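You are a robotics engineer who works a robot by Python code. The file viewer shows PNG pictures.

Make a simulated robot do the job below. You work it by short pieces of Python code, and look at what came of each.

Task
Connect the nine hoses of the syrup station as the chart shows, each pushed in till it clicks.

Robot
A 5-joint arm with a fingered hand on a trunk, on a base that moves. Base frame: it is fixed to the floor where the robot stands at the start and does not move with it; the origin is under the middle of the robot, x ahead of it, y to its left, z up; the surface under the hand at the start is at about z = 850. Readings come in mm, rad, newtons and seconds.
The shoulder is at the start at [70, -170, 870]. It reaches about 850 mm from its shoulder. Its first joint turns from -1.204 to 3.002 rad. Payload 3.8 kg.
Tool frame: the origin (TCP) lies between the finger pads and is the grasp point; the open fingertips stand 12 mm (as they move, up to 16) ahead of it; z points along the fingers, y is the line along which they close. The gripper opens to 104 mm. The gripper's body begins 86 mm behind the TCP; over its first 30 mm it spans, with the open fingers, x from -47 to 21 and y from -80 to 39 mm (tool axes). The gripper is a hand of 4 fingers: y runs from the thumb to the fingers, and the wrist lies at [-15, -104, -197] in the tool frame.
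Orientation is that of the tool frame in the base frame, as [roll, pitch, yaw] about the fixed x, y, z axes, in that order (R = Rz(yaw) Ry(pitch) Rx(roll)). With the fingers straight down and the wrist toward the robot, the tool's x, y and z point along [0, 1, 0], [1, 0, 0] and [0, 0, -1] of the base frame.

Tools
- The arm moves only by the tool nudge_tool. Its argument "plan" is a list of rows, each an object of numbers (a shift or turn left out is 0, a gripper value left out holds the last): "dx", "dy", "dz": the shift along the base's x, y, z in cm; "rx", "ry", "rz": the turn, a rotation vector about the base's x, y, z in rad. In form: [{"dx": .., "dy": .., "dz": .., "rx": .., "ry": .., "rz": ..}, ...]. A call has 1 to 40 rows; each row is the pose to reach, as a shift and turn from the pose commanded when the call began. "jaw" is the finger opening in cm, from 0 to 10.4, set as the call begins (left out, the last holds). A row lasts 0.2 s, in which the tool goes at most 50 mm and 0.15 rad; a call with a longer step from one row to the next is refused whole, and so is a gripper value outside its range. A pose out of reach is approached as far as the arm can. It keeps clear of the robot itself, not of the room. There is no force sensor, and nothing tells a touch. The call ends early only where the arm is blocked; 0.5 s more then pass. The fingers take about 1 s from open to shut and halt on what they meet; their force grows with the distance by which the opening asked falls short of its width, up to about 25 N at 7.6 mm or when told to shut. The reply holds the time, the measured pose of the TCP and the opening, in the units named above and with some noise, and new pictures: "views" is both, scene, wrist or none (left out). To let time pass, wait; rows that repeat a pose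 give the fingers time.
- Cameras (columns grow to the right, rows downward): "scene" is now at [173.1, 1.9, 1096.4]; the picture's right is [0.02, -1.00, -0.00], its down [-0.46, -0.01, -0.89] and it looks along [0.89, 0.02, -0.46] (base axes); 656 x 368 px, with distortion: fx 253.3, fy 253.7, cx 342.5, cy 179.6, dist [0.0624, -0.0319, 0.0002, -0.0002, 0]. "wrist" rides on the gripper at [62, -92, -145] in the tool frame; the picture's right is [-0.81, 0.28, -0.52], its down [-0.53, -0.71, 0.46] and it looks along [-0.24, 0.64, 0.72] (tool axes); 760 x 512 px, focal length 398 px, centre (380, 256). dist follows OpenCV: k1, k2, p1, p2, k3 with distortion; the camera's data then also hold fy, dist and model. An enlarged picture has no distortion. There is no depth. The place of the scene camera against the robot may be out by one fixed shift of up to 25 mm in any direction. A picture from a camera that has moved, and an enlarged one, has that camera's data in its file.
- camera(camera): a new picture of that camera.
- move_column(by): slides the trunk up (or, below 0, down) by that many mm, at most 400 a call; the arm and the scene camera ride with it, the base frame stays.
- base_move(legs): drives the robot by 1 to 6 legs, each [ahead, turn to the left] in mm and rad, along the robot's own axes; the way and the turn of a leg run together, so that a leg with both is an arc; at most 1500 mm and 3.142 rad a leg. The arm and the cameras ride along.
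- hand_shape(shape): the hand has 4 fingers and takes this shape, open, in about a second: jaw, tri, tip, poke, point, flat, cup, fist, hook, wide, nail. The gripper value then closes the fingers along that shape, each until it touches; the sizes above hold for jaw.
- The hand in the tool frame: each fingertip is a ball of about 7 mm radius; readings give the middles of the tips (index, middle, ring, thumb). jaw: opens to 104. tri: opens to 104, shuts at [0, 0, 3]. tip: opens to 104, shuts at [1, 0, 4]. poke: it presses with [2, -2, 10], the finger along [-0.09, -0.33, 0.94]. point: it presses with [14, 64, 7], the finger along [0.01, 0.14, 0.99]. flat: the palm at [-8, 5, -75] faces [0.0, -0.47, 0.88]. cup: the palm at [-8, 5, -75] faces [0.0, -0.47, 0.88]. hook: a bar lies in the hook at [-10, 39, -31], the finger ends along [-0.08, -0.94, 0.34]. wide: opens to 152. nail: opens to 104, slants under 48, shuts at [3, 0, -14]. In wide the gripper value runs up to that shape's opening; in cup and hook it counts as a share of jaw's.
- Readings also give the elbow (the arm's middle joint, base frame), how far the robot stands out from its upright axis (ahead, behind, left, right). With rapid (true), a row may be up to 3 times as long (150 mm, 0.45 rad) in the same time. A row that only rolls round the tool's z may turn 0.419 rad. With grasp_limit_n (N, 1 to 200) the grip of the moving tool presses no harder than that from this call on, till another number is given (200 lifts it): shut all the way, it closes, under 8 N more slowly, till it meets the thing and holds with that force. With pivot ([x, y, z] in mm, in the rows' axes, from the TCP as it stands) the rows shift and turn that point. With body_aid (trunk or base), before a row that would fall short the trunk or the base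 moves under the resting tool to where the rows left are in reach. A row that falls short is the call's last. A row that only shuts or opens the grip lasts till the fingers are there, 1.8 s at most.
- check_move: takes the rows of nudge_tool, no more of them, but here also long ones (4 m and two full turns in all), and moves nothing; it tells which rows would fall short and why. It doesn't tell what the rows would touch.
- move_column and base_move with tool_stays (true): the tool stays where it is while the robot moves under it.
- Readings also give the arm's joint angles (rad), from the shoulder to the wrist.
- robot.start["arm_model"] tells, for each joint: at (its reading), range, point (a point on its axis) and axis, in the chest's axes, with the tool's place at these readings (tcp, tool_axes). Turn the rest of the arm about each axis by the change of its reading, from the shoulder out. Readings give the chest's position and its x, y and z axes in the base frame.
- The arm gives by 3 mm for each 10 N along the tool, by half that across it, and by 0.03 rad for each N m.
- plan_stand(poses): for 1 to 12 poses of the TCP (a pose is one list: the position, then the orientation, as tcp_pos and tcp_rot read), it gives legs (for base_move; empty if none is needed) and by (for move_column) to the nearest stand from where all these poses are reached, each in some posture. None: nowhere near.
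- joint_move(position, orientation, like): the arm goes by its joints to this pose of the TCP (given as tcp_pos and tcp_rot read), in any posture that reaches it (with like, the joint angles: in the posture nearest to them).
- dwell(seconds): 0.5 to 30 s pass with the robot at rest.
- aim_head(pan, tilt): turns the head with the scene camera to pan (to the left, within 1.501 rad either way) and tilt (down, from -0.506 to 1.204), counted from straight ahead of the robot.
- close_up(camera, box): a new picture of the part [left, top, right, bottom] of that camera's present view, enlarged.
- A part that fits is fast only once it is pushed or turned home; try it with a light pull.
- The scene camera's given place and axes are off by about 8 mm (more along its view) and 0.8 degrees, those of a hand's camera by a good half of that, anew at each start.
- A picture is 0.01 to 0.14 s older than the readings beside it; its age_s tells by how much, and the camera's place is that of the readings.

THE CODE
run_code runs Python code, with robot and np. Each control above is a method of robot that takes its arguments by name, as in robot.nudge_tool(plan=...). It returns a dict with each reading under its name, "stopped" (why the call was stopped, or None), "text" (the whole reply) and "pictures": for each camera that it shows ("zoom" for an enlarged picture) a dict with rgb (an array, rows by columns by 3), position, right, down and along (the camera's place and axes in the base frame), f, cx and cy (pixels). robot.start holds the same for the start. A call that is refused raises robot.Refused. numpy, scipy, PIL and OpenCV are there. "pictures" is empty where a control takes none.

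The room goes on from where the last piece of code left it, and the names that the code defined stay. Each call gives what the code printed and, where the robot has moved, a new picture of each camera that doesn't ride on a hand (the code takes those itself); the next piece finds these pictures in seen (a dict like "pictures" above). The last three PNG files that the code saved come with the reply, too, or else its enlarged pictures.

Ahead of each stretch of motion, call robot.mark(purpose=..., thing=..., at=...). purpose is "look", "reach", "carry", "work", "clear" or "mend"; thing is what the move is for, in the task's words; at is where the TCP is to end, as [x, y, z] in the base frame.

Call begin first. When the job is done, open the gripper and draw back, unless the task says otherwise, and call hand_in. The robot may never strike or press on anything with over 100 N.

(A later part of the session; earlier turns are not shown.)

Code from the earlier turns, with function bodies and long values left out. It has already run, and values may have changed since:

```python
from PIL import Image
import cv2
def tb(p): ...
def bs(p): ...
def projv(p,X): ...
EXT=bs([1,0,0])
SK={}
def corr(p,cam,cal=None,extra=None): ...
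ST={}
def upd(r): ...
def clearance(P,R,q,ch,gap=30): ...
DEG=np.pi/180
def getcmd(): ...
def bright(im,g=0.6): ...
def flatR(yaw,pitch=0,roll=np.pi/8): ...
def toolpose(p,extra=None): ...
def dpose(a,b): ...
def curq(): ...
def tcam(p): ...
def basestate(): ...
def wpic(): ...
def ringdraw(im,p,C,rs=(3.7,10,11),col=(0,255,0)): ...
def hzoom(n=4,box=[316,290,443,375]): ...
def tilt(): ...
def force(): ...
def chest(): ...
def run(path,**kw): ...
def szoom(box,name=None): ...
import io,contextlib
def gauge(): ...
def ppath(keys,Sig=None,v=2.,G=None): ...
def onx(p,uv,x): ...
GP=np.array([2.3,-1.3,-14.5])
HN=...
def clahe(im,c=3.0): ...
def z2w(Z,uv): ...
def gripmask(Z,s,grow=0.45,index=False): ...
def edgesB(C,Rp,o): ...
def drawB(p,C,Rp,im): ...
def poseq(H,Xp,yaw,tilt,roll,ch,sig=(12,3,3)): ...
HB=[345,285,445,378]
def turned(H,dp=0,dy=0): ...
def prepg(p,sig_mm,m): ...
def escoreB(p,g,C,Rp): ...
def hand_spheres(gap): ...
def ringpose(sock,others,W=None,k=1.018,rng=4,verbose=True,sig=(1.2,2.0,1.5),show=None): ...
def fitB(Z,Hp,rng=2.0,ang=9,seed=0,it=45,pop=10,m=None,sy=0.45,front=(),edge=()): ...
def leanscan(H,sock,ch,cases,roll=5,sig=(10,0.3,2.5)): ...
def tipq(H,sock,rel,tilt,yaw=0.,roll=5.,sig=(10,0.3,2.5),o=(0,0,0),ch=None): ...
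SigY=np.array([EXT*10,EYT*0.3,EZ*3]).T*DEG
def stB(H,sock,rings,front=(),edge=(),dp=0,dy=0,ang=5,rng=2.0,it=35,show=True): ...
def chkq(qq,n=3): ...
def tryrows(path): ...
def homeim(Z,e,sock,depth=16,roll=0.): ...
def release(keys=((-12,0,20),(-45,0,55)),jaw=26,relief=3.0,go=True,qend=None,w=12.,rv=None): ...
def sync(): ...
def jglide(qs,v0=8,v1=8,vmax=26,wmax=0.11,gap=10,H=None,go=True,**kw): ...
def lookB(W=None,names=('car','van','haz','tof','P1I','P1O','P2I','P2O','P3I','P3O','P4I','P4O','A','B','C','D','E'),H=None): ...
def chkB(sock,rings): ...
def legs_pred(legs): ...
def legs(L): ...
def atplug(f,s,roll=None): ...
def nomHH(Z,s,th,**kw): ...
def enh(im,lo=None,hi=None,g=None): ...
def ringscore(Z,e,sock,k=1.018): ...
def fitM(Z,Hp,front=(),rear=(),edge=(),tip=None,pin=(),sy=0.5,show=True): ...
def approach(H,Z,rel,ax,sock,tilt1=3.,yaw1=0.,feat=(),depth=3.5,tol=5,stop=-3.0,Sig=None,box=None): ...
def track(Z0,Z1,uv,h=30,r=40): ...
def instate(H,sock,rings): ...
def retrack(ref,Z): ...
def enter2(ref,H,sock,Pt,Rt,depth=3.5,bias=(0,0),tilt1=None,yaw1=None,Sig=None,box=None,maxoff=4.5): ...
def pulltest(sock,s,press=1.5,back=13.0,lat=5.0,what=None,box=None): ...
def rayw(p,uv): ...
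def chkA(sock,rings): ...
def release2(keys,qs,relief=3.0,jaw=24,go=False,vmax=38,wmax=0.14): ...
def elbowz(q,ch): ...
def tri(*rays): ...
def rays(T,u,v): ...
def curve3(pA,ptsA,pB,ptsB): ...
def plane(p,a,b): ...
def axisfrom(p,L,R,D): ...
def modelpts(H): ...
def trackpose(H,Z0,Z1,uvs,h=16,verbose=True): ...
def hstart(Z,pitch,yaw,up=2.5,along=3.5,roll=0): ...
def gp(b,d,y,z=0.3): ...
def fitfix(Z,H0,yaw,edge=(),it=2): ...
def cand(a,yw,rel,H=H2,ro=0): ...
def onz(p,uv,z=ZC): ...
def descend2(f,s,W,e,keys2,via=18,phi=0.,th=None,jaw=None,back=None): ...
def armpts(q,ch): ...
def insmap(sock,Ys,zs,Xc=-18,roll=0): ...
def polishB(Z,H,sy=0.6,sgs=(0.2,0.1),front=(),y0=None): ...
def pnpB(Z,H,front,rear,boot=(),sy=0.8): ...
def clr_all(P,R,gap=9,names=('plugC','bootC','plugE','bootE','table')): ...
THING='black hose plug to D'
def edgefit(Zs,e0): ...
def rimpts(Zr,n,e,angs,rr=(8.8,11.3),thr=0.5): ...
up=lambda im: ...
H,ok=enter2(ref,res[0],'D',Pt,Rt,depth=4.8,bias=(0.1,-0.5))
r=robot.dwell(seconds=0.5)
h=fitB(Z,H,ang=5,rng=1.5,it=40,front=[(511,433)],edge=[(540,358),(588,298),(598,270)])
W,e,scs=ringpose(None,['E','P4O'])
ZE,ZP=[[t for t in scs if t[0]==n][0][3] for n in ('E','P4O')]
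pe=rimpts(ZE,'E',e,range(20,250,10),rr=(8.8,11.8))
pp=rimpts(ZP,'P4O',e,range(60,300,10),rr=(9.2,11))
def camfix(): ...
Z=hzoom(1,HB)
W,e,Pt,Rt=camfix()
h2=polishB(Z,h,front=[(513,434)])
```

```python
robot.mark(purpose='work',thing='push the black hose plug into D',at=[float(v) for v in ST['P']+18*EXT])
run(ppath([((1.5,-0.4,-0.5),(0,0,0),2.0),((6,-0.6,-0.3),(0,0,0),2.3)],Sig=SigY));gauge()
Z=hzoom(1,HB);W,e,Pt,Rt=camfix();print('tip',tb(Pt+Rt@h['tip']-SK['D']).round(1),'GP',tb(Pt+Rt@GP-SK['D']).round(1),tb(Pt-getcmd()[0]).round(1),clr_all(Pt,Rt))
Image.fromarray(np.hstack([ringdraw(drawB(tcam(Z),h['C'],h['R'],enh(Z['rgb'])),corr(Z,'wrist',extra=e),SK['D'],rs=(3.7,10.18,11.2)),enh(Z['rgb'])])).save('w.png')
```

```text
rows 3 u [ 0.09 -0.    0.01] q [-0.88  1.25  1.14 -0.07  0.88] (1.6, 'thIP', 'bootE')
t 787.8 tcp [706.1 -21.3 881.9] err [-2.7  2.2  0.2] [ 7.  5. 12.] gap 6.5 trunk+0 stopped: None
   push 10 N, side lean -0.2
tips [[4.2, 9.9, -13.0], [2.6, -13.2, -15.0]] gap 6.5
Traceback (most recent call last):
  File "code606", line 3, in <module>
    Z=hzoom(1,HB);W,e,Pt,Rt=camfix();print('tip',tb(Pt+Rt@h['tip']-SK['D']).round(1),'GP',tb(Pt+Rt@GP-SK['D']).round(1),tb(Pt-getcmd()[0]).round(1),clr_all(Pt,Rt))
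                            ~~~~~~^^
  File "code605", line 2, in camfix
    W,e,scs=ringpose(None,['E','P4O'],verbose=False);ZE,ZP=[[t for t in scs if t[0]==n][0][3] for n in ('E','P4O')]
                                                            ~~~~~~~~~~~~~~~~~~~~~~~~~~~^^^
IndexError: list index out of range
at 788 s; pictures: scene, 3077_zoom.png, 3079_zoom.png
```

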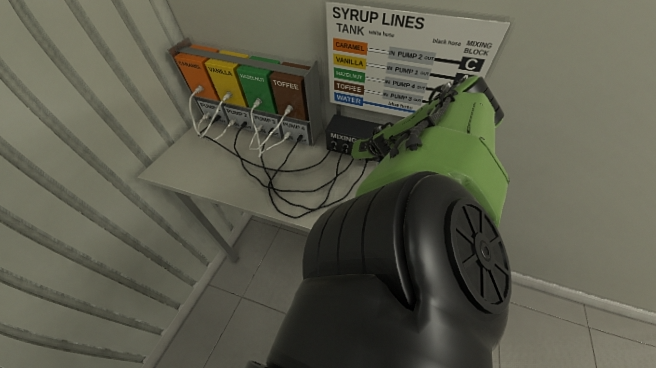

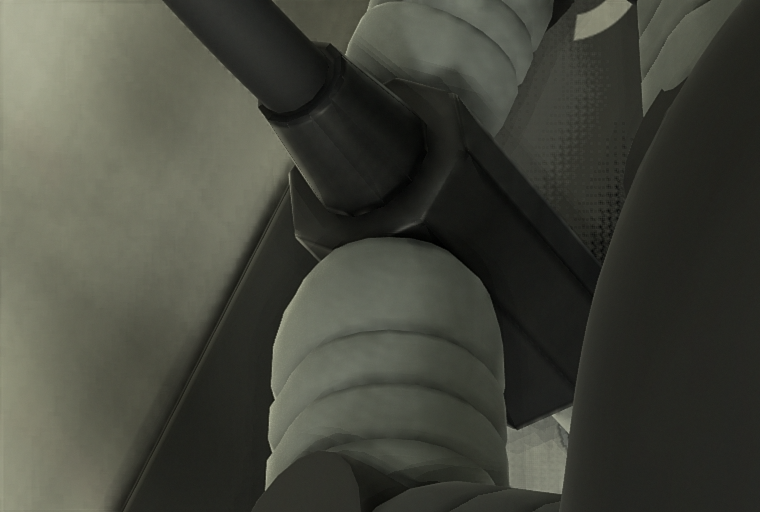

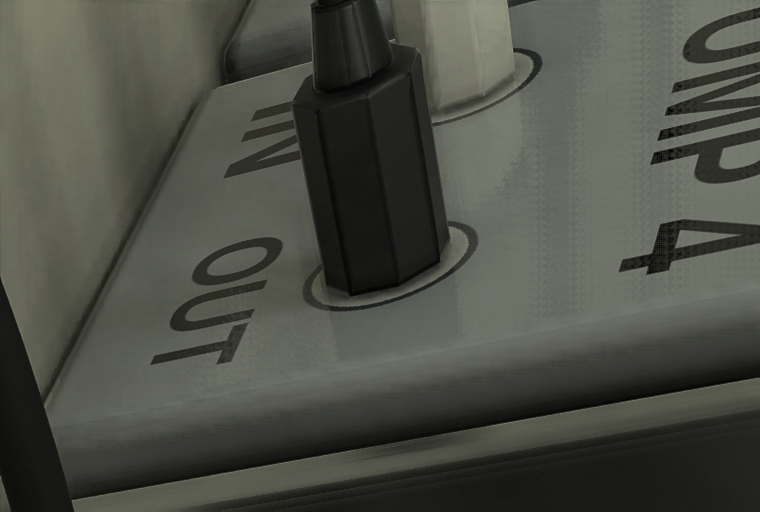

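```python
def camfix(e0=None):
    W=wpic();p0=corr(W,'wrist');Zs={}
    for n in ('E','P4O'):
        uv=projv(p0,SK[n]);u0=int(np.clip(uv[0]-63,0,633));v0=int(np.clip(uv[1]-42,0,427));Zs[n]=hzoom(1,[u0,v0,u0+127,v0+85])
    e_=np.concatenate([np.zeros(3),-bs([0.8,1.2,0])])
    for k in range(3):
        pe=rimpts(Zs['E'],'E',e_,range(20,250,10),rr=(8.6,12.5) if k==0 else (9.2,11.2));pp=rimpts(Zs['P4O'],'P4O',e_,range(60,300,10),rr=(9.2,11)) if k else []
        with contextlib.redirect_stdout(io.StringIO()):e_=edgefit([(Zs['E'],'E',pe),(Zs['P4O'],'P4O',pp)],e_)
    Image.fromarray(np.hstack([ringdraw(enh(Zs[n]['rgb']),corr(Zs[n],'wrist',extra=e_),SK[n],rs=(10.18,11.2)) for n in Zs])).save('z.png')
    return (W,e_)+toolpose(W,e_)
Z=hzoom(1,HB);W,e,Pt,Rt=camfix();h2=polishB(Z,h,front=[(516,429)]);print('tip',tb(Pt+Rt@h2['tip']-SK['D']).round(1),(np.arcsin(tb(Rt@h2['e'])[1:])/DEG).round(1),'GP',tb(Pt+Rt@GP-SK['D']).round(1),tb(Pt-getcmd()[0]).round(1),clr_all(Pt,Rt))
Image.fromarray(np.hstack([ringdraw(h2['im'].copy(),corr(Z,'wrist',extra=e),SK['D'],rs=(3.7,10.18,11.2)),enh(Z['rgb'])])).save('w.png')
```

```text
in hand: along,side,up [7.06 0.2  1.67] pitch,yaw,roll [-10.7   3.   -3.5] merit 11.8 tip [-30.3   0.4   1.3]
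tips rel. plug (along, side, up): index [-7.7 11.4 -2.6] thumb [ -8.3 -11.7   0.1]
tip [-0.3 -0.3  1.5] [2.  5.9] GP [-36.3  -1.5  -2.6] [-5.8  0.6  0.6] plugC midPIP 9.7 | bootC idxPIP 3.5 | plugE thIP 7.5 | bootE thIP 2.3 | table idxDIP 37.5
at 788 s; pictures: z.png, w.png
```

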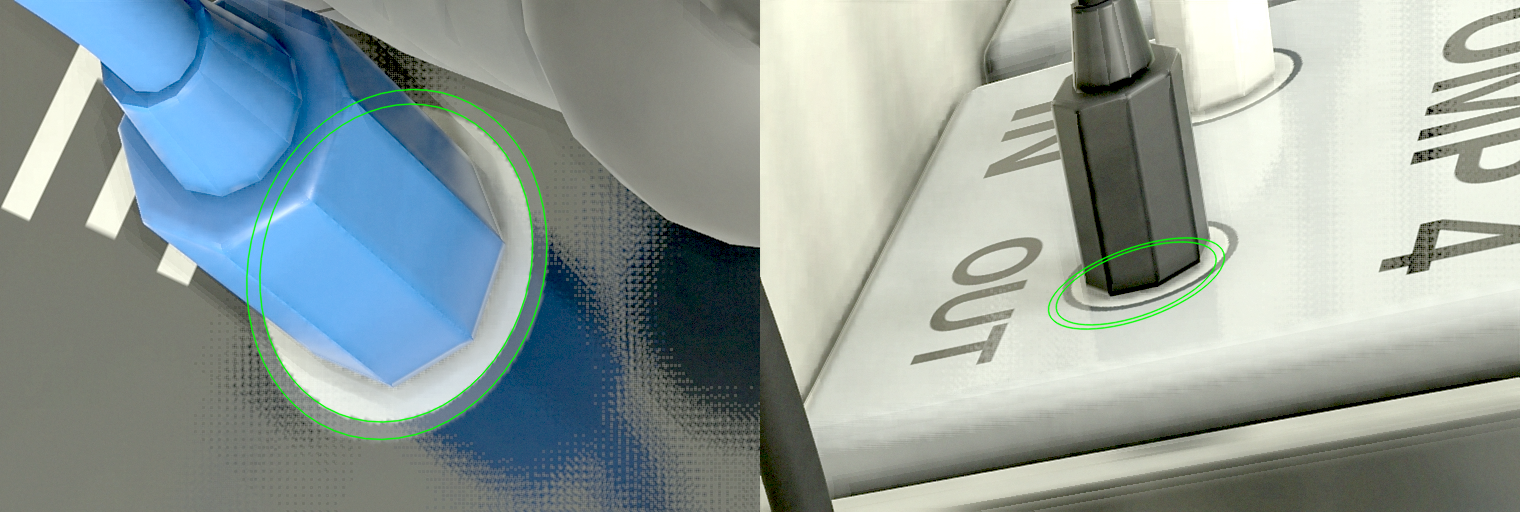

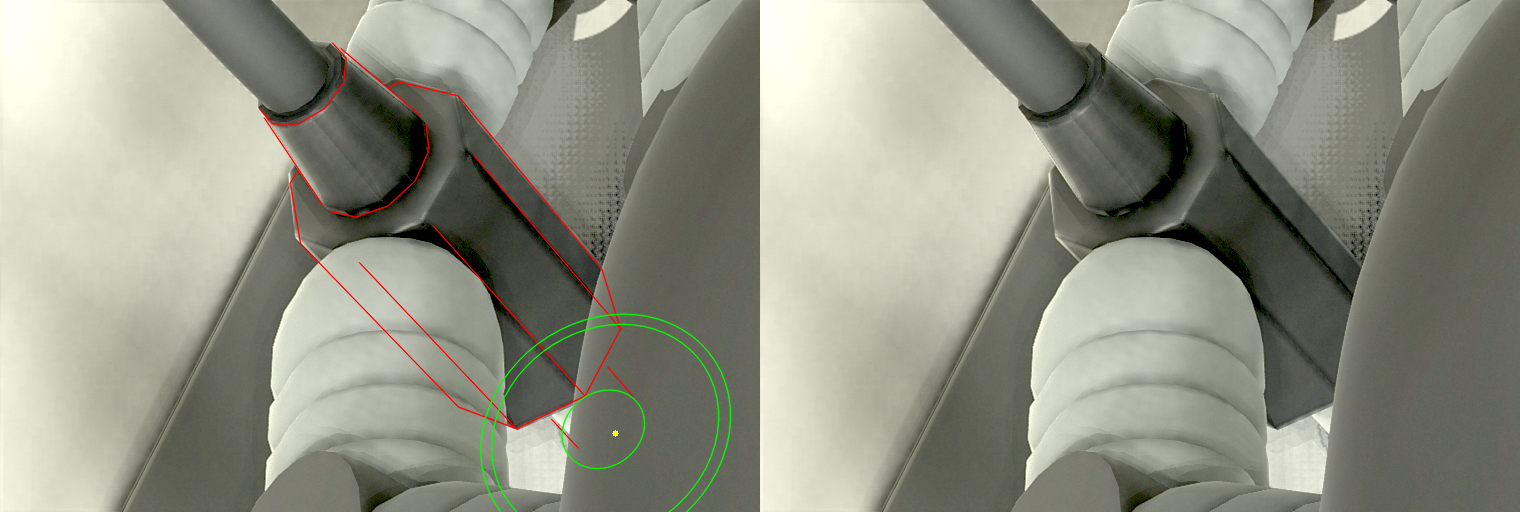

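```python
def camfix():
    W,e_,scs=ringpose(None,['P4O'],verbose=False);p0=corr(W,'wrist');ZP=scs[0][3]
    uv=projv(p0,SK['E']);u0=int(np.clip(uv[0]-63,0,633));v0=int(np.clip(uv[1]-42,0,427));ZE=hzoom(1,[u0,v0,u0+127,v0+85])
    pp=rimpts(ZP,'P4O',e_,range(60,300,10),rr=(9.2,11))
    for k in range(3):
        pe=rimpts(ZE,'E',e_,range(20,250,10),rr=(8.4,12.8) if k==0 else (9.2,11.2))
        with contextlib.redirect_stdout(io.StringIO()):e_=edgefit([(ZE,'E',pe),(ZP,'P4O',pp*2)],e_)
    Image.fromarray(np.hstack([ringdraw(enh(Zr['rgb']),corr(Zr,'wrist',extra=e_),SK[n],rs=(10.18,11.2)) for n,Zr in (('E',ZE),('P4O',ZP))])).save('z.png')
    return (W,e_)+toolpose(W,e_)
W,e,Pt,Rt=camfix();Z=hzoom(1,HB);print('tip',tb(Pt+Rt@h2['tip']-SK['D']).round(1),(np.arcsin(tb(Rt@h2['e'])[1:])/DEG).round(1),'GP',tb(Pt+Rt@GP-SK['D']).round(1),tb(Pt-getcmd()[0]).round(1),clr_all(Pt,Rt))
Image.fromarray(np.hstack([ringdraw(h2['im'].copy(),corr(Z,'wrist',extra=e),SK['D'],rs=(3.7,4.3,10.18,11.2)),enh(Z['rgb'])])).save('w.png')
pth=ppath([((1.5,-0.3,2.2),(0,-1.5,0),2.5),((7,-0.8,3.3),(0,-4,0),2.5),((18.5,-4.0,3.3),(0,-7,0),2.5)],Sig=SigY);q=pth[-1];print('theta %.0f roll %.0f'%(np.arcsin(q['R'][:,2]@EXT)/DEG,np.arcsin(q['R'][2,1])/DEG),tryrows(pth))
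Pf=SK['D']+bs([-20,0,-0.5])-q['R']@GP;print(clr_all(Pf,q['R']),clearance(Pf,q['R'],q['q'],chest(),9))
```

```text
tip [ 1.9  0.  -0.2] [2.  5.9] GP [-34.1  -1.2  -4.2] [-3.6  0.9 -1. ] plugC midPIP 7.8 | bootC idxPIP 1.9 | plugE thIP 4.9 | bootE thIP 1.1 | table idxDIP 35.8
rows 10 u [-0.29  0.01 -0.03] q [-0.82  1.21  1.13 -0.18  0.75] (-3.1, 'ringPIP', 'mix')
theta 39 roll -14 every row is in reach
plugC idxPIP 3.8 | bootC idxPIP 0.9 | plugE thIP 1.4 | bootE thIP 6.0 | table idxDIP 37.8 (0.9, 'idxPIP', 'bootC')
at 788 s; pictures: scene, z.png, w.png
```

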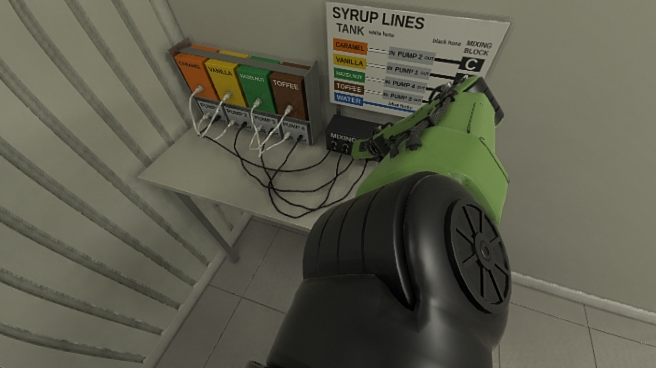

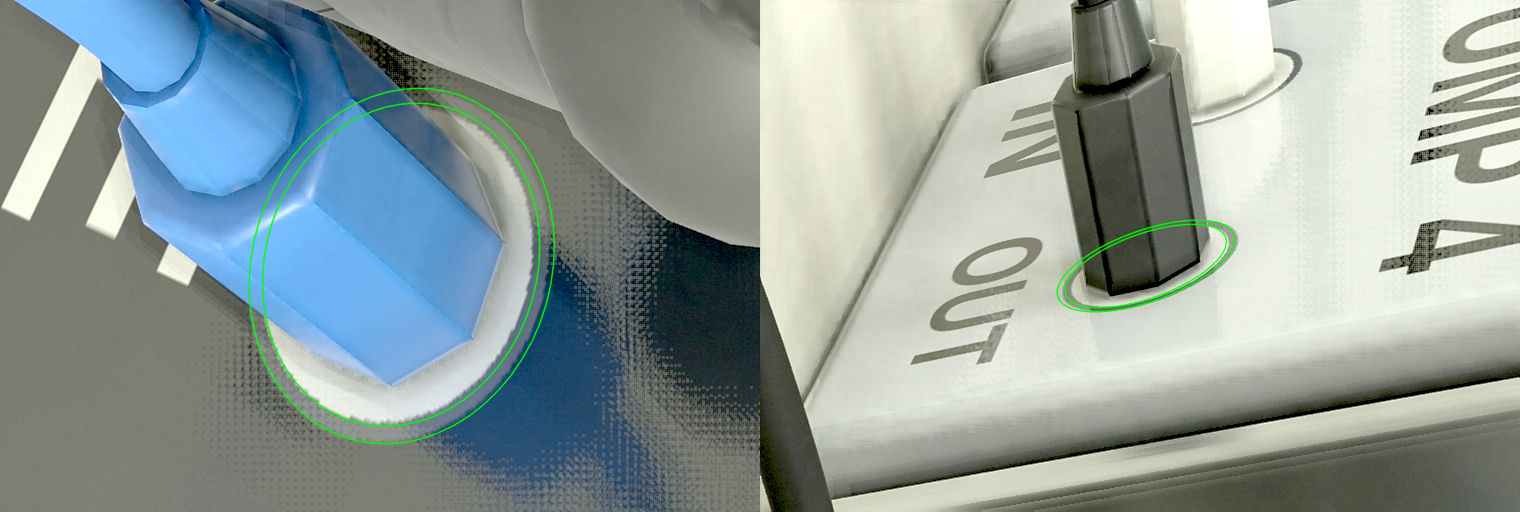

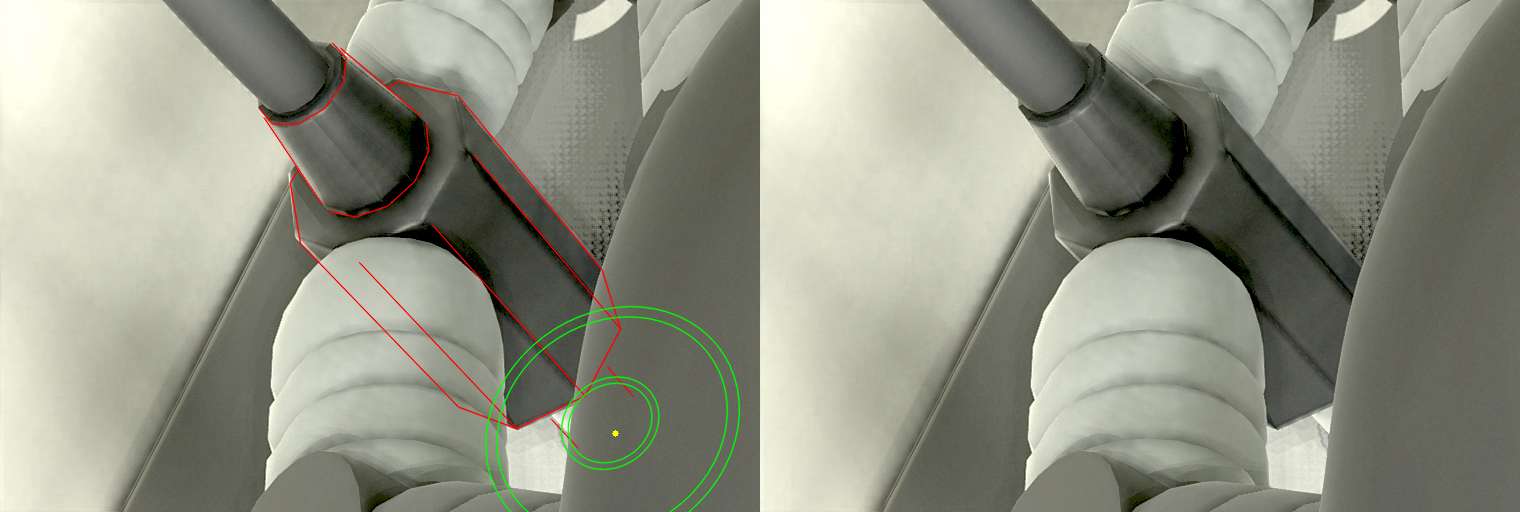

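```python
run(ppath([((1.0,0.3,2.2),(0,-1.5,0),2.5),((6,0.2,3.3),(0,-4,0),2.5)],Sig=SigY));gauge()
W,e,Pt,Rt=camfix();Z=hzoom(1,HB);print('GP',tb(Pt+Rt@GP-SK['D']).round(1),tb(Pt-getcmd()[0]).round(1),clr_all(Pt,Rt))
Image.fromarray(np.hstack([homeim(Z,e,'D',depth=8),enh(Z['rgb'])])).save('w.png')
```

```text
rows 5 u [-0.2   0.   -0.02] q [-0.87  1.25  1.16 -0.16  0.83] (2.2, 'thIP', 'plugE')
t 789.0 tcp [710.  -21.4 885.2] err [-5.5  2.3 -0.6] [ 8.  9. 25.] gap 6.2 trunk+0 stopped: None
   push 23 N, side lean -0.8
tips [[4.2, 9.9, -13.0], [2.4, -13.6, -14.8]] gap 6.2
GP [-31.4  -0.3  -1.6] [-6.9  1.8 -1.8] plugC midPIP 7.1 | bootC idxPIP 2.0 | plugE thIP 5.0 | bootE thIP 4.4 | table idxDIP 37.4
at 789 s; pictures: scene, z.png, w.png
```

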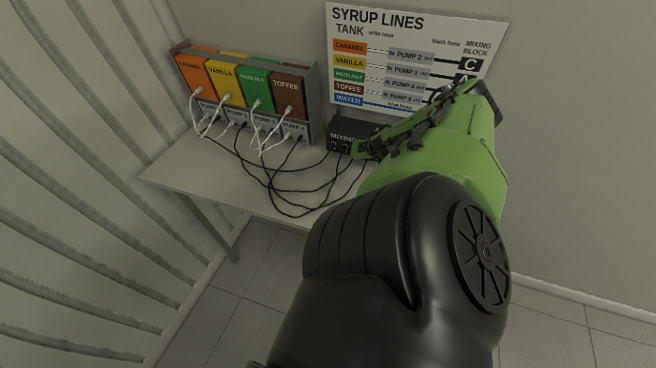

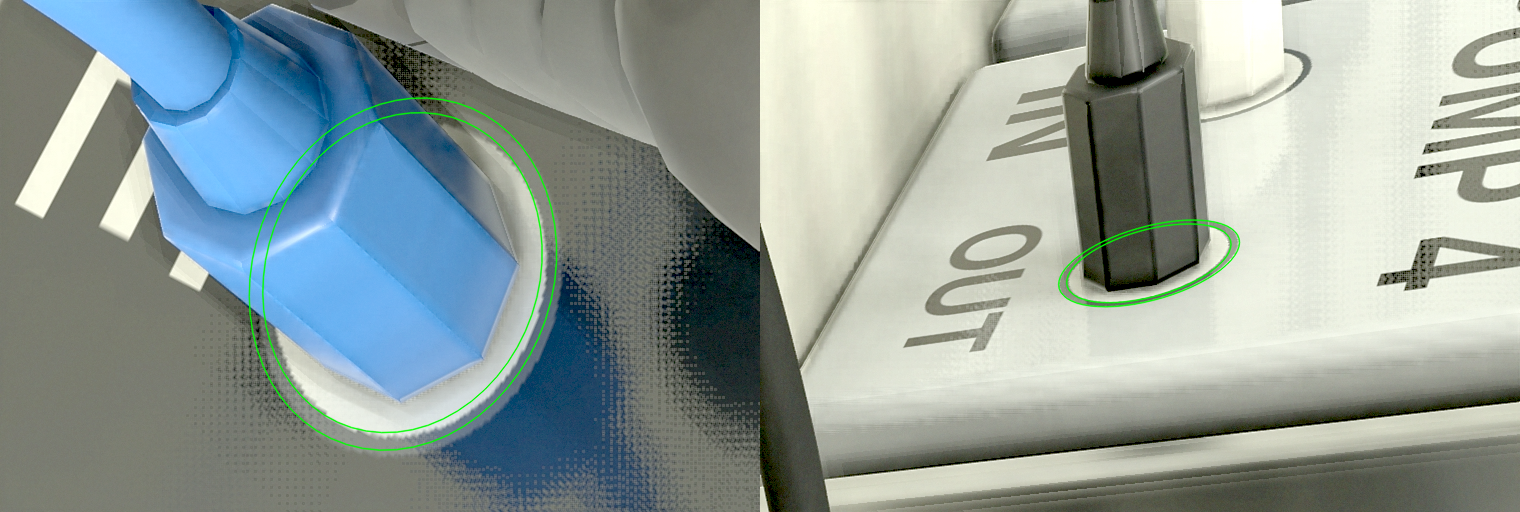

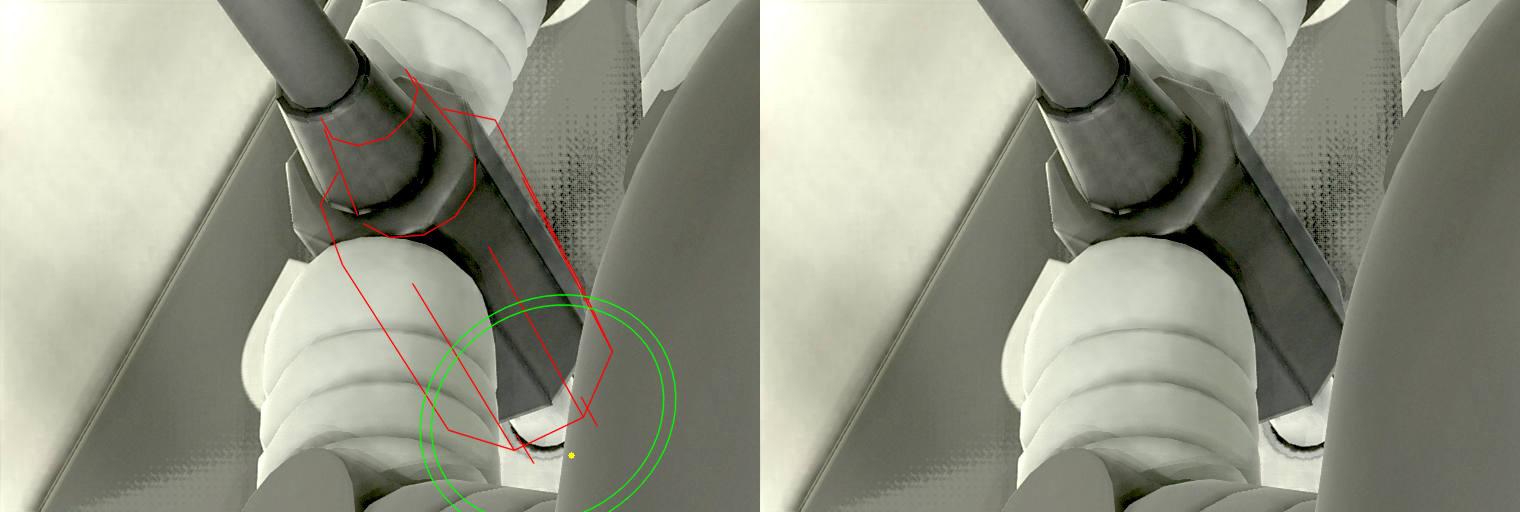

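```python
print(np.array(ST['tips']).round(1).tolist(),armpts(curq(),chest()),tb(W['position']).round(0),ST['q'],curq().round(3),basestate())
print(r['text'][-700:])
Za=hzoom(1,[380,150,530,300]);Zb=hzoom(1,[320,350,480,500])
Image.fromarray(np.hstack([enh(Za['rgb']),enh(Zb['rgb'])])).save('w.png')
S=robot.camera(camera='scene')['pictures']['scene'];z=szoom([320,60,520,200]);Image.fromarray(np.hstack([enh(W['rgb']),np.vstack([bright(z['rgb'],0.7),np.zeros((512-z['rgb'].shape[0],z['rgb'].shape[1],3),np.uint8)])])).save('z.png')
```

```text
[[4.2, 9.9, -13.0], [-8.9, -1.8, -59.1], [-24.6, -4.1, -66.5], [2.4, -13.6, -14.8]] [[152.0, -146.0, 1384.0], [473.0, -209.0, 1289.0], [605.0, -81.0, 1071.0]] [571. -90. 982.] [-0.852  1.229  1.161 -0.14   0.798] [-0.864  1.241  1.164 -0.166  0.823] (np.float64(-19.805611058229125), np.float64(-215.40893730439825), np.float64(0.004887330513150934))
time_s: 784.8
tcp_pos: [694.3, -125.9, 879.4]
tcp_rot: [-2.953, 0.566, 3.058]
finger_gap: 6.5
shape: nail
fingertips: [[4.2, 9.9, -13.0], [-8.9, -1.8, -59.1], [-24.6, -4.1, -66.5], [2.4, -13.7, -15.0]]
joint angles: [-0.817, 1.197, 0.0, 1.108, 0.0, -0.042, 0.815]
elbow: [430.3, -284.5, 1278.5]
trunk travel left (down, up): [-835.0, 105.0]
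robot x, y, heading: [-50.4, -207.8, 1.423]
stands out: [272.0, 272.0, 309.0, 742.0]
chest position: [-53.4, -212.8, 1385.6]
chest axes: [[0.1488, 0.9889, 0.0012], [-0.9889, 0.1488, -0.0022], [-0.0024, -0.0009, 1.0]]
head pan, tilt: [-1.25, 0.901]
at 789 s; pictures: w.png, z.png
```

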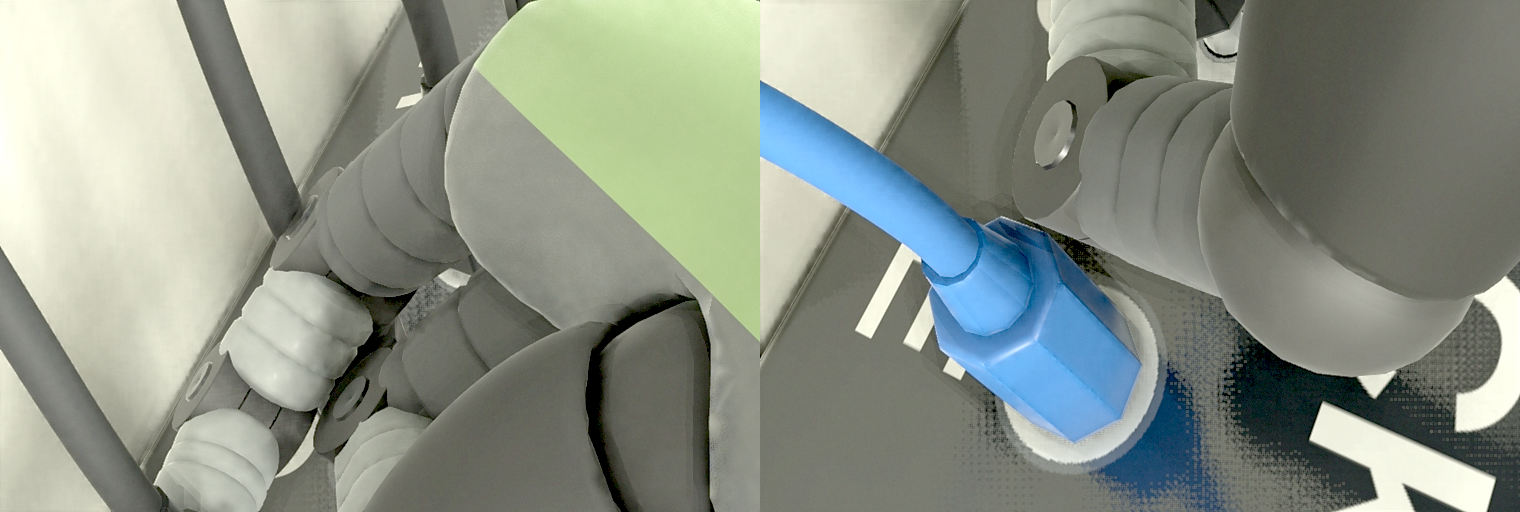

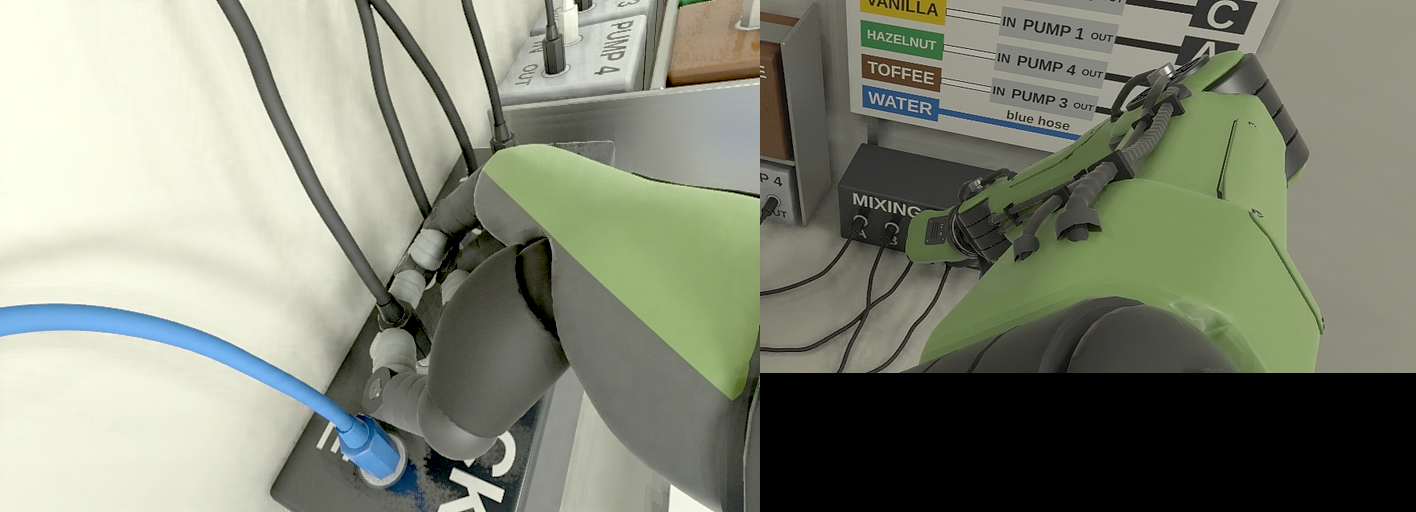

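```python
run(ppath([((0,-3.0,0.8),(0,0,0),2.5)],Sig=SigY));gauge()
W,e,Pt,Rt=camfix();Z=hzoom(1,HB);print('GP',tb(Pt+Rt@GP-SK['D']).round(1),tb(Pt-getcmd()[0]).round(1),clr_all(Pt,Rt))
Image.fromarray(np.hstack([homeim(Z,e,'D',depth=7),enh(Z['rgb'])])).save('w.png')
```

```text
rows 2 u [-0.05  0.   -0.01] q [-0.88  1.25  1.17 -0.17  0.84] (2.4, 'thIP', 'plugE')
t 789.7 tcp [710.1 -21.6 883.6] err [-5.4  5.2 -3. ] [12.  9. 23.] gap 6.2 trunk+0 stopped: None
   push 20 N, side lean -0.7
tips [[4.2, 9.9, -13.0], [2.4, -13.6, -14.8]] gap 6.2
GP [-31.6  -0.8  -0.9] [-7.1  4.3 -1.9] plugC midPIP 7.8 | bootC idxPIP 2.4 | plugE thIP 5.6 | bootE thIP 4.9 | table idxDIP 38.0
at 790 s; pictures: scene, z.png, w.png
```

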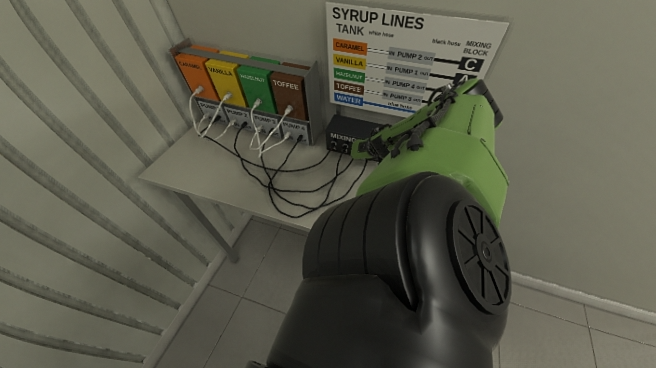

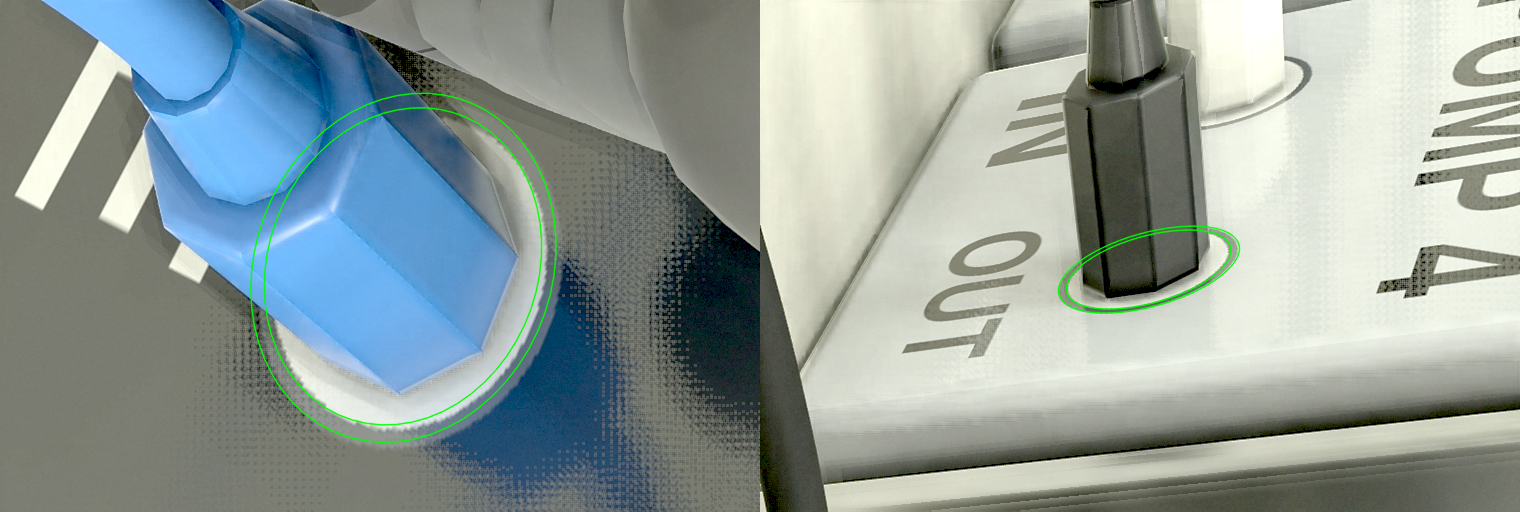

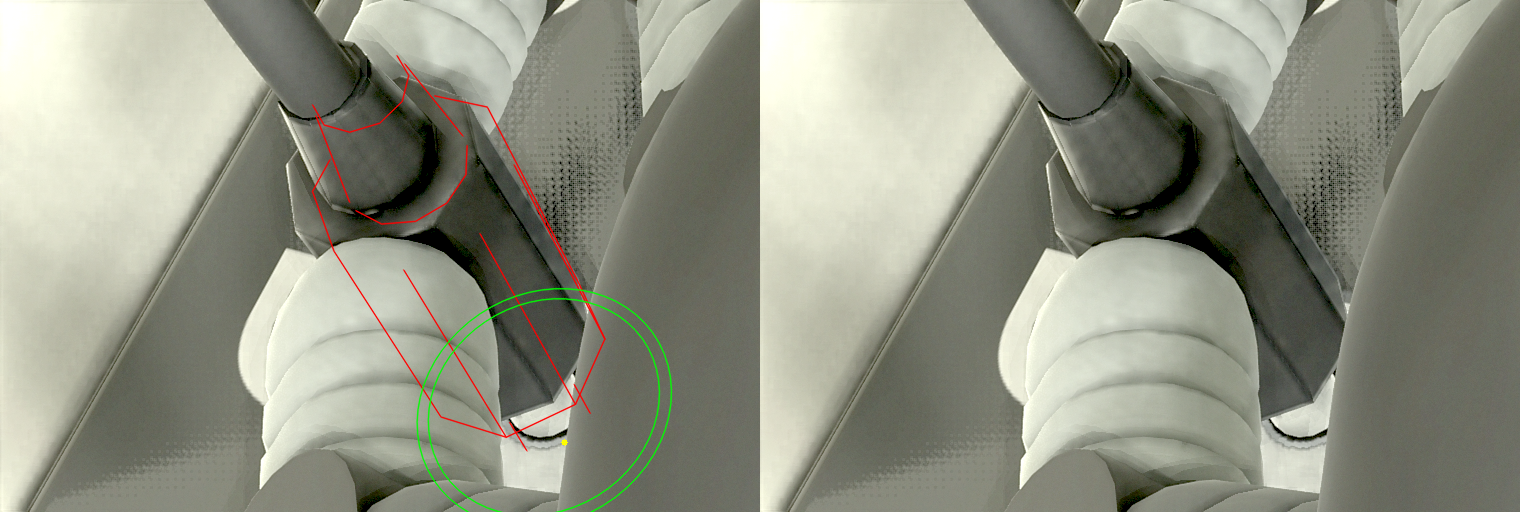

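```python
Hn=fitB(Z,turned(h2,8,0),ang=6,rng=2.0,it=45,front=[(553,401),(502,420),(584,345)],sy=0.6)
print('tip',tb(Pt+Rt@Hn['tip']-SK['D']).round(1),(np.arcsin(tb(Rt@Hn['e'])[1:])/DEG).round(1),'C',tb(Pt+Rt@Hn['C']-SK['D']).round(1),'theta %.0f roll %.0f'%(np.arcsin(Rt[:,2]@EXT)/DEG,np.arcsin(Rt[2,1])/DEG))
im=ringdraw(Hn['im'].copy(),corr(Z,'wrist',extra=e),SK['D'],rs=(3.7,4.3,10.18))
Image.fromarray(np.hstack([im,enh(Z['rgb'])])).save('w.png')
# index side: overlay my hand spheres and plug C on a close-up
Za=hzoom(1,[370,170,520,320]);p=corr(Za,'wrist',extra=e);im=np.ascontiguousarray(enh(Za['rgb']));drawB(p,SK['C']-13*EXT,flatR(0,0,0),im)
for s_,n in zip(hand_spheres(9),HN):
    if n in('idxDIP','idxPIP','midPIP','midKn','ringPIP'):
        X=Pt+Rt@s_[:3];uv=projv(p,X);cv2.circle(im,(int(uv[0]),int(uv[1])),int(s_[3]*p['f']/((X-p['position'])@p['along'])),(0,255,0),1);print(n,tb(X-SK['C']).round(1))
Image.fromarray(im).save('z.png')
```

```text
others [(-12.5, [-30.3, 4.1, 9.9]), (-12.5, [-30.5, 3.2, 9.2]), (-12.5, [-30.5, 3.3, 9.3]), (-12.5, [-30.2, 4.1, 9.7])]
in hand: along,side,up [11.97  2.55 -1.15] pitch,yaw,roll [-2.6  5.8 -3.6] merit -12.5 tip [-30.4   4.2   9.9]
tips rel. plug (along, side, up): index [-11.7   9.9  -0.7] thumb [-13.6 -13.5   1.9]
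tip [ 9.4  3.  -2.2] [4.  0.9] C [-19.6   1.   -2.7] theta 36 roll -13
idxDIP [-35.5 -21.5   0.6]
idxPIP [-50.7  -2.5  14.9]
midKn [-39.2 -42.7  27.5]
midPIP [-33.1 -19.8  16.7]
ringPIP [-24.  -18.6  32.2]
at 790 s; pictures: w.png, z.png
```

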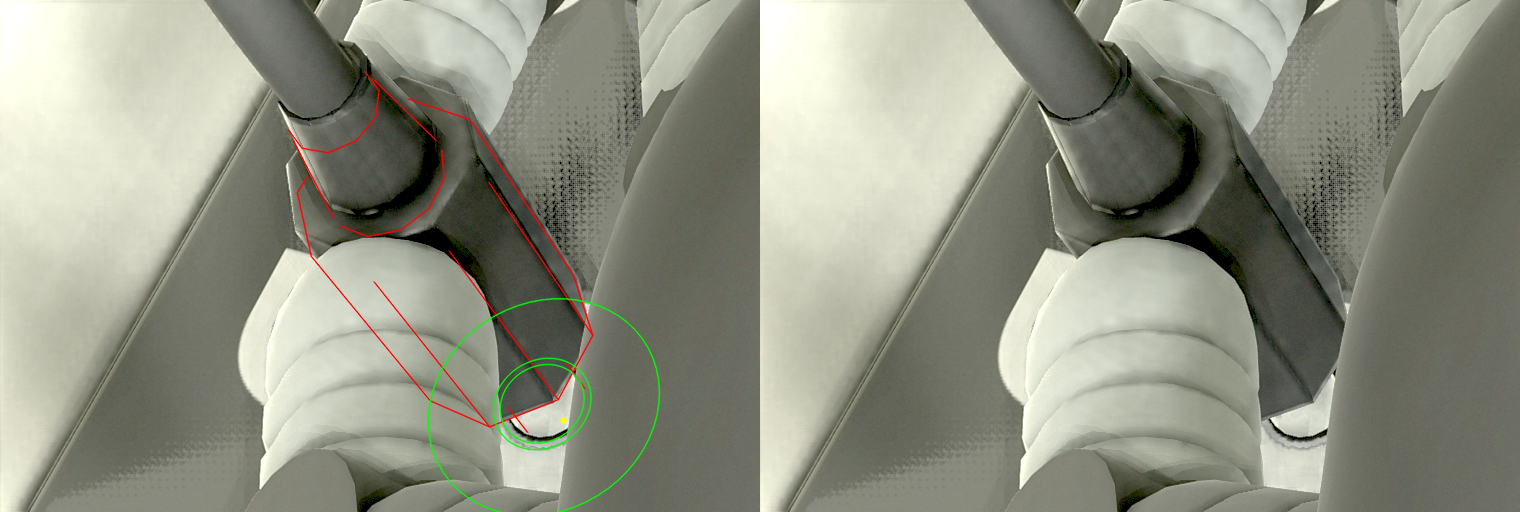

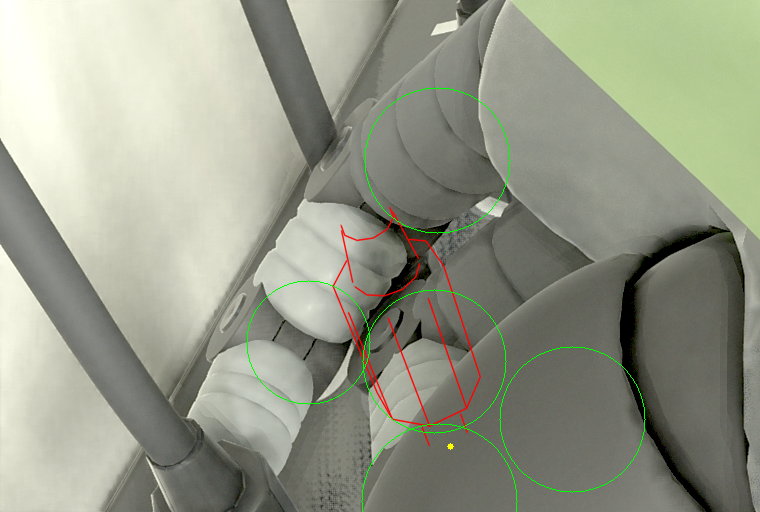

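```python
pt=tcam(Za)
def onx(p,uv,x):
    o,d=rayw(p,uv);return o+d*(x-o[0])/d[0]
J={}
for n,uv,xc,x0 in (('DIP',(233,312),4.2+7.5,4.2),('PIP',(342,150),4.6+8.5,4.6),('midPIP',(388,330),-9+8.5,-9)):
    X=onx(pt,uv,xc);X[0]=x0;J[n]=X;print(n,X.round(1),'rel C',tb(Pt+Rt@X-SK['C']).round(1))
def prof(x):   # plug radius at x (rel. face)
    return 8 if x>-26 else (4.9-(-26-x)*0.12 if x>-36 else 3.3)
best=[]
for t in np.linspace(0,1,21):
    X=tb(Pt+Rt@(J['DIP']*(1-t)+J['PIP']*t)-SK['C']);xs=np.linspace(-70,0,141);dd=[np.hypot(X[0]-x,max(np.hypot(X[1],X[2])-prof(x),0)) for x in xs];best.append((round(min(dd),1),round(t,2),xs[int(np.argmin(dd))]))
print(best[::2])
Hn=pnpB(Z,turned(h2,8,0),[(553,401)],[(286,165),(293,228),(469,100),(478,157),(437,226)],[(279,103)]);Hn=polishB(Z,Hn,front=[(553,401)])
print('tip',tb(Pt+Rt@Hn['tip']-SK['D']).round(1),(np.arcsin(tb(Rt@Hn['e'])[1:])/DEG).round(1),'C',tb(Pt+Rt@Hn['C']-SK['D']).round(1))
Image.fromarray(ringdraw(Hn['im'].copy(),corr(Z,'wrist',extra=e),SK['D'],rs=(3.7,4.3,10.18))).save('w.png')
```

```text
DIP [  4.2  23.5 -19. ] rel C [-34.9 -21.8  -4. ]
PIP [  4.6  38.1 -39.4] rel C [-46.7  -3.6   8.5]
midPIP [ -9.   18.4 -37.1] rel C [-35.1 -21.8  19. ]
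[(np.float64(17.0), np.float64(0.0), np.float64(-25.5)), (np.float64(16.1), np.float64(0.1), np.float64(-25.5)), (np.float64(14.5), np.float64(0.2), np.float64(-35.5)), (np.float64(12.9), np.float64(0.3), np.float64(-35.5)), (np.float64(11.2), np.float64(0.4), np.float64(-39.5)), (np.float64(9.6), np.float64(0.5), np.float64(-41.0)), (np.float64(8.1), np.float64(0.6), np.float64(-42.0)), (np.float64(6.9), np.float64(0.7), np.float64(-43.0)), (np.float64(6.1), np.float64(0.8), np.float64(-44.5)), (np.float64(5.7), np.float64(0.9), np.float64(-45.5)), (np.float64(5.9), np.float64(1.0), np.float64(-46.5))]
[[2], [5, 4, 0, 1, 2], [0]] [-0.2  0.2  0.4  0.1  1.1  0.4 -1.  -1.8  1.4  1.1 -1.1  0.3 -0.6 -0.4  0.5]
in hand: along,side,up [ 6.11 -0.14  0.93] pitch,yaw,roll [-4.   2.3 -0.7] merit 0.0 tip [-27.4  -0.3   4.2]
tips rel. plug (along, side, up): index [-6.5 11.6 -2.8] thumb [ -6.9 -11.9  -0.3]
in hand: along,side,up [6.75 0.07 0.54] pitch,yaw,roll [-4.   2.2 -2.8] merit 13.5 tip [-27.7  -0.1   4.9]
tips rel. plug (along, side, up): index [-7.1 11.4 -2.4] thumb [ -7.5 -12.1   0.2]
tip [ 4.1 -0.5  1.1] [0.8 3.1] C [-24.8  -0.9  -0.5]
at 790 s; pictures: w.png
```

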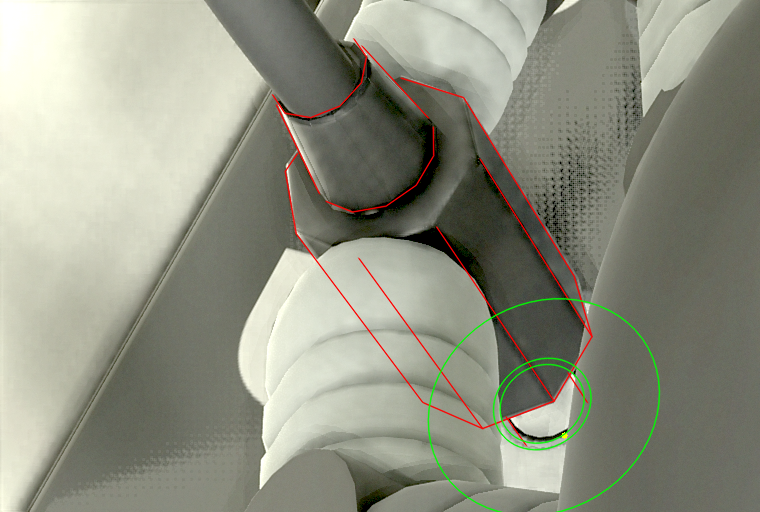

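```python
Zb=hzoom(1,[335,335,455,455]);pb=tcam(Zb);im=np.ascontiguousarray(enh(Zb['rgb']))
for X,r_ in (([2.3,-38,-26.5],10.5),([2.3,-24.5,-21],8.5),([2.4,-13.6,-14.8],7)):
    X=np.array(X);uv=projv(pb,X);cv2.circle(im,(int(uv[0]),int(uv[1])),int(r_*pb['f']/((X-pb['position'])@pb['along'])),(0,255,0),1)
Image.fromarray(np.hstack([im,enh(Zb['rgb'])])).save('w.png')
im=np.ascontiguousarray(enh(Za['rgb']))
for X,r_ in ((J['DIP'],7.5),(J['PIP'],8.5),(np.array([4.2,9.9,-13.]),7)):
    uv=projv(pt,X);cv2.circle(im,(int(uv[0]),int(uv[1])),int(r_*pt['f']/((X-pt['position'])@pt['along'])),(0,255,0),1)
Image.fromarray(im).save('z.png')
print(np.linalg.norm(J['DIP']-[4.2,9.9,-13]),np.linalg.norm(J['DIP']-J['PIP']))
```

```text
14.89821386418049 25.004282046432763
at 790 s; pictures: w.png, z.png
```

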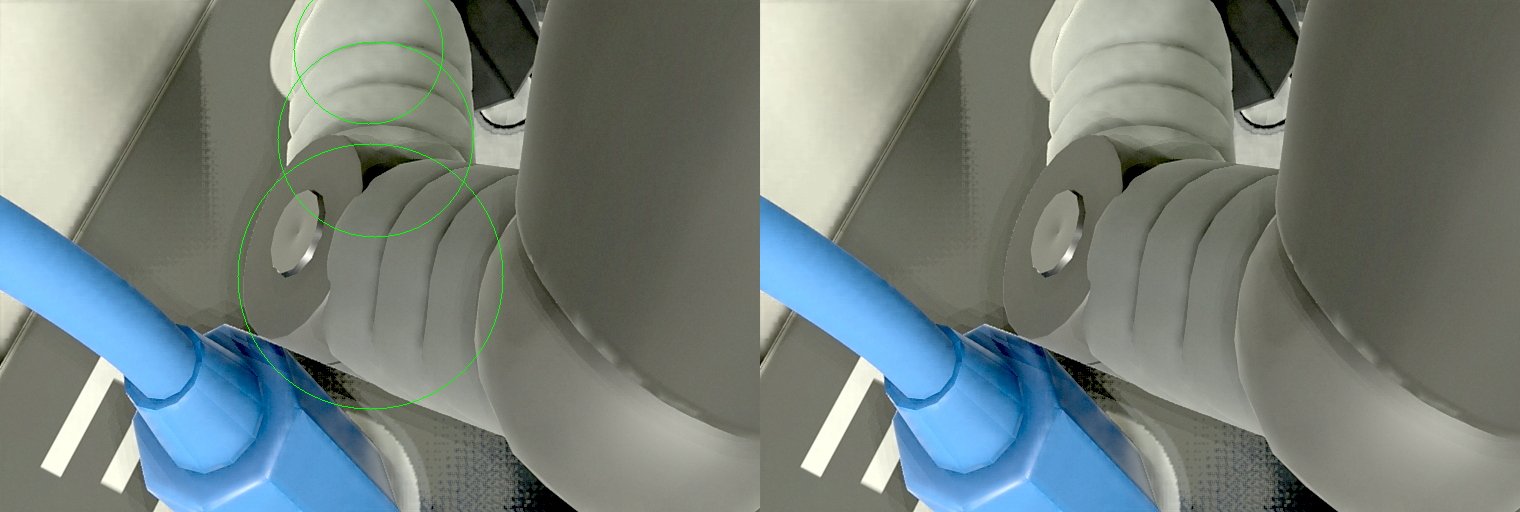

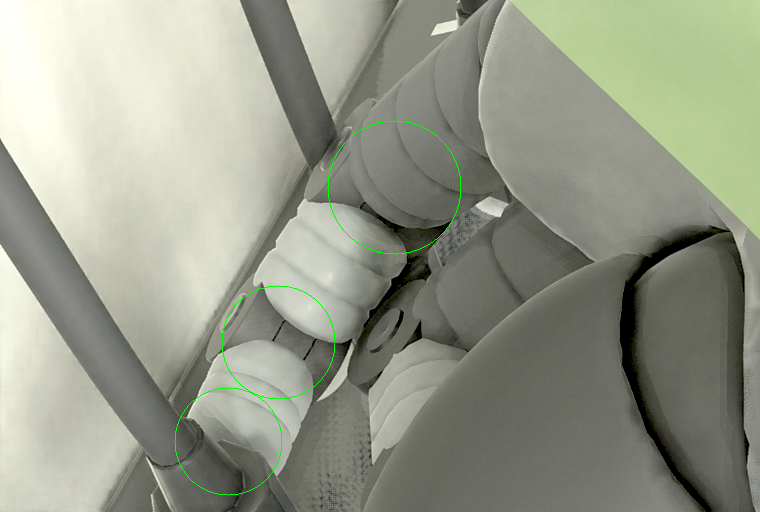

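```python
import inspect
print(SigY,HB,GP,J)
Z=hzoom(1,HB);W=wpic();Image.fromarray(enh(W['rgb'])).save('w.png');Image.fromarray(enh(Z['rgb'])).save('z.png')
```

```text
[[ 0.172  0.001  0.   ]
 [-0.027  0.005  0.   ]
 [ 0.     0.     0.052]] [345, 285, 445, 378] [  2.3  -1.3 -14.5] {'DIP': array([  4.2  ,  23.529, -19.018]), 'PIP': array([  4.6  ,  38.051, -39.369]), 'midPIP': array([ -9.   ,  18.411, -37.1  ])}
at 790 s; pictures: w.png, z.png
```

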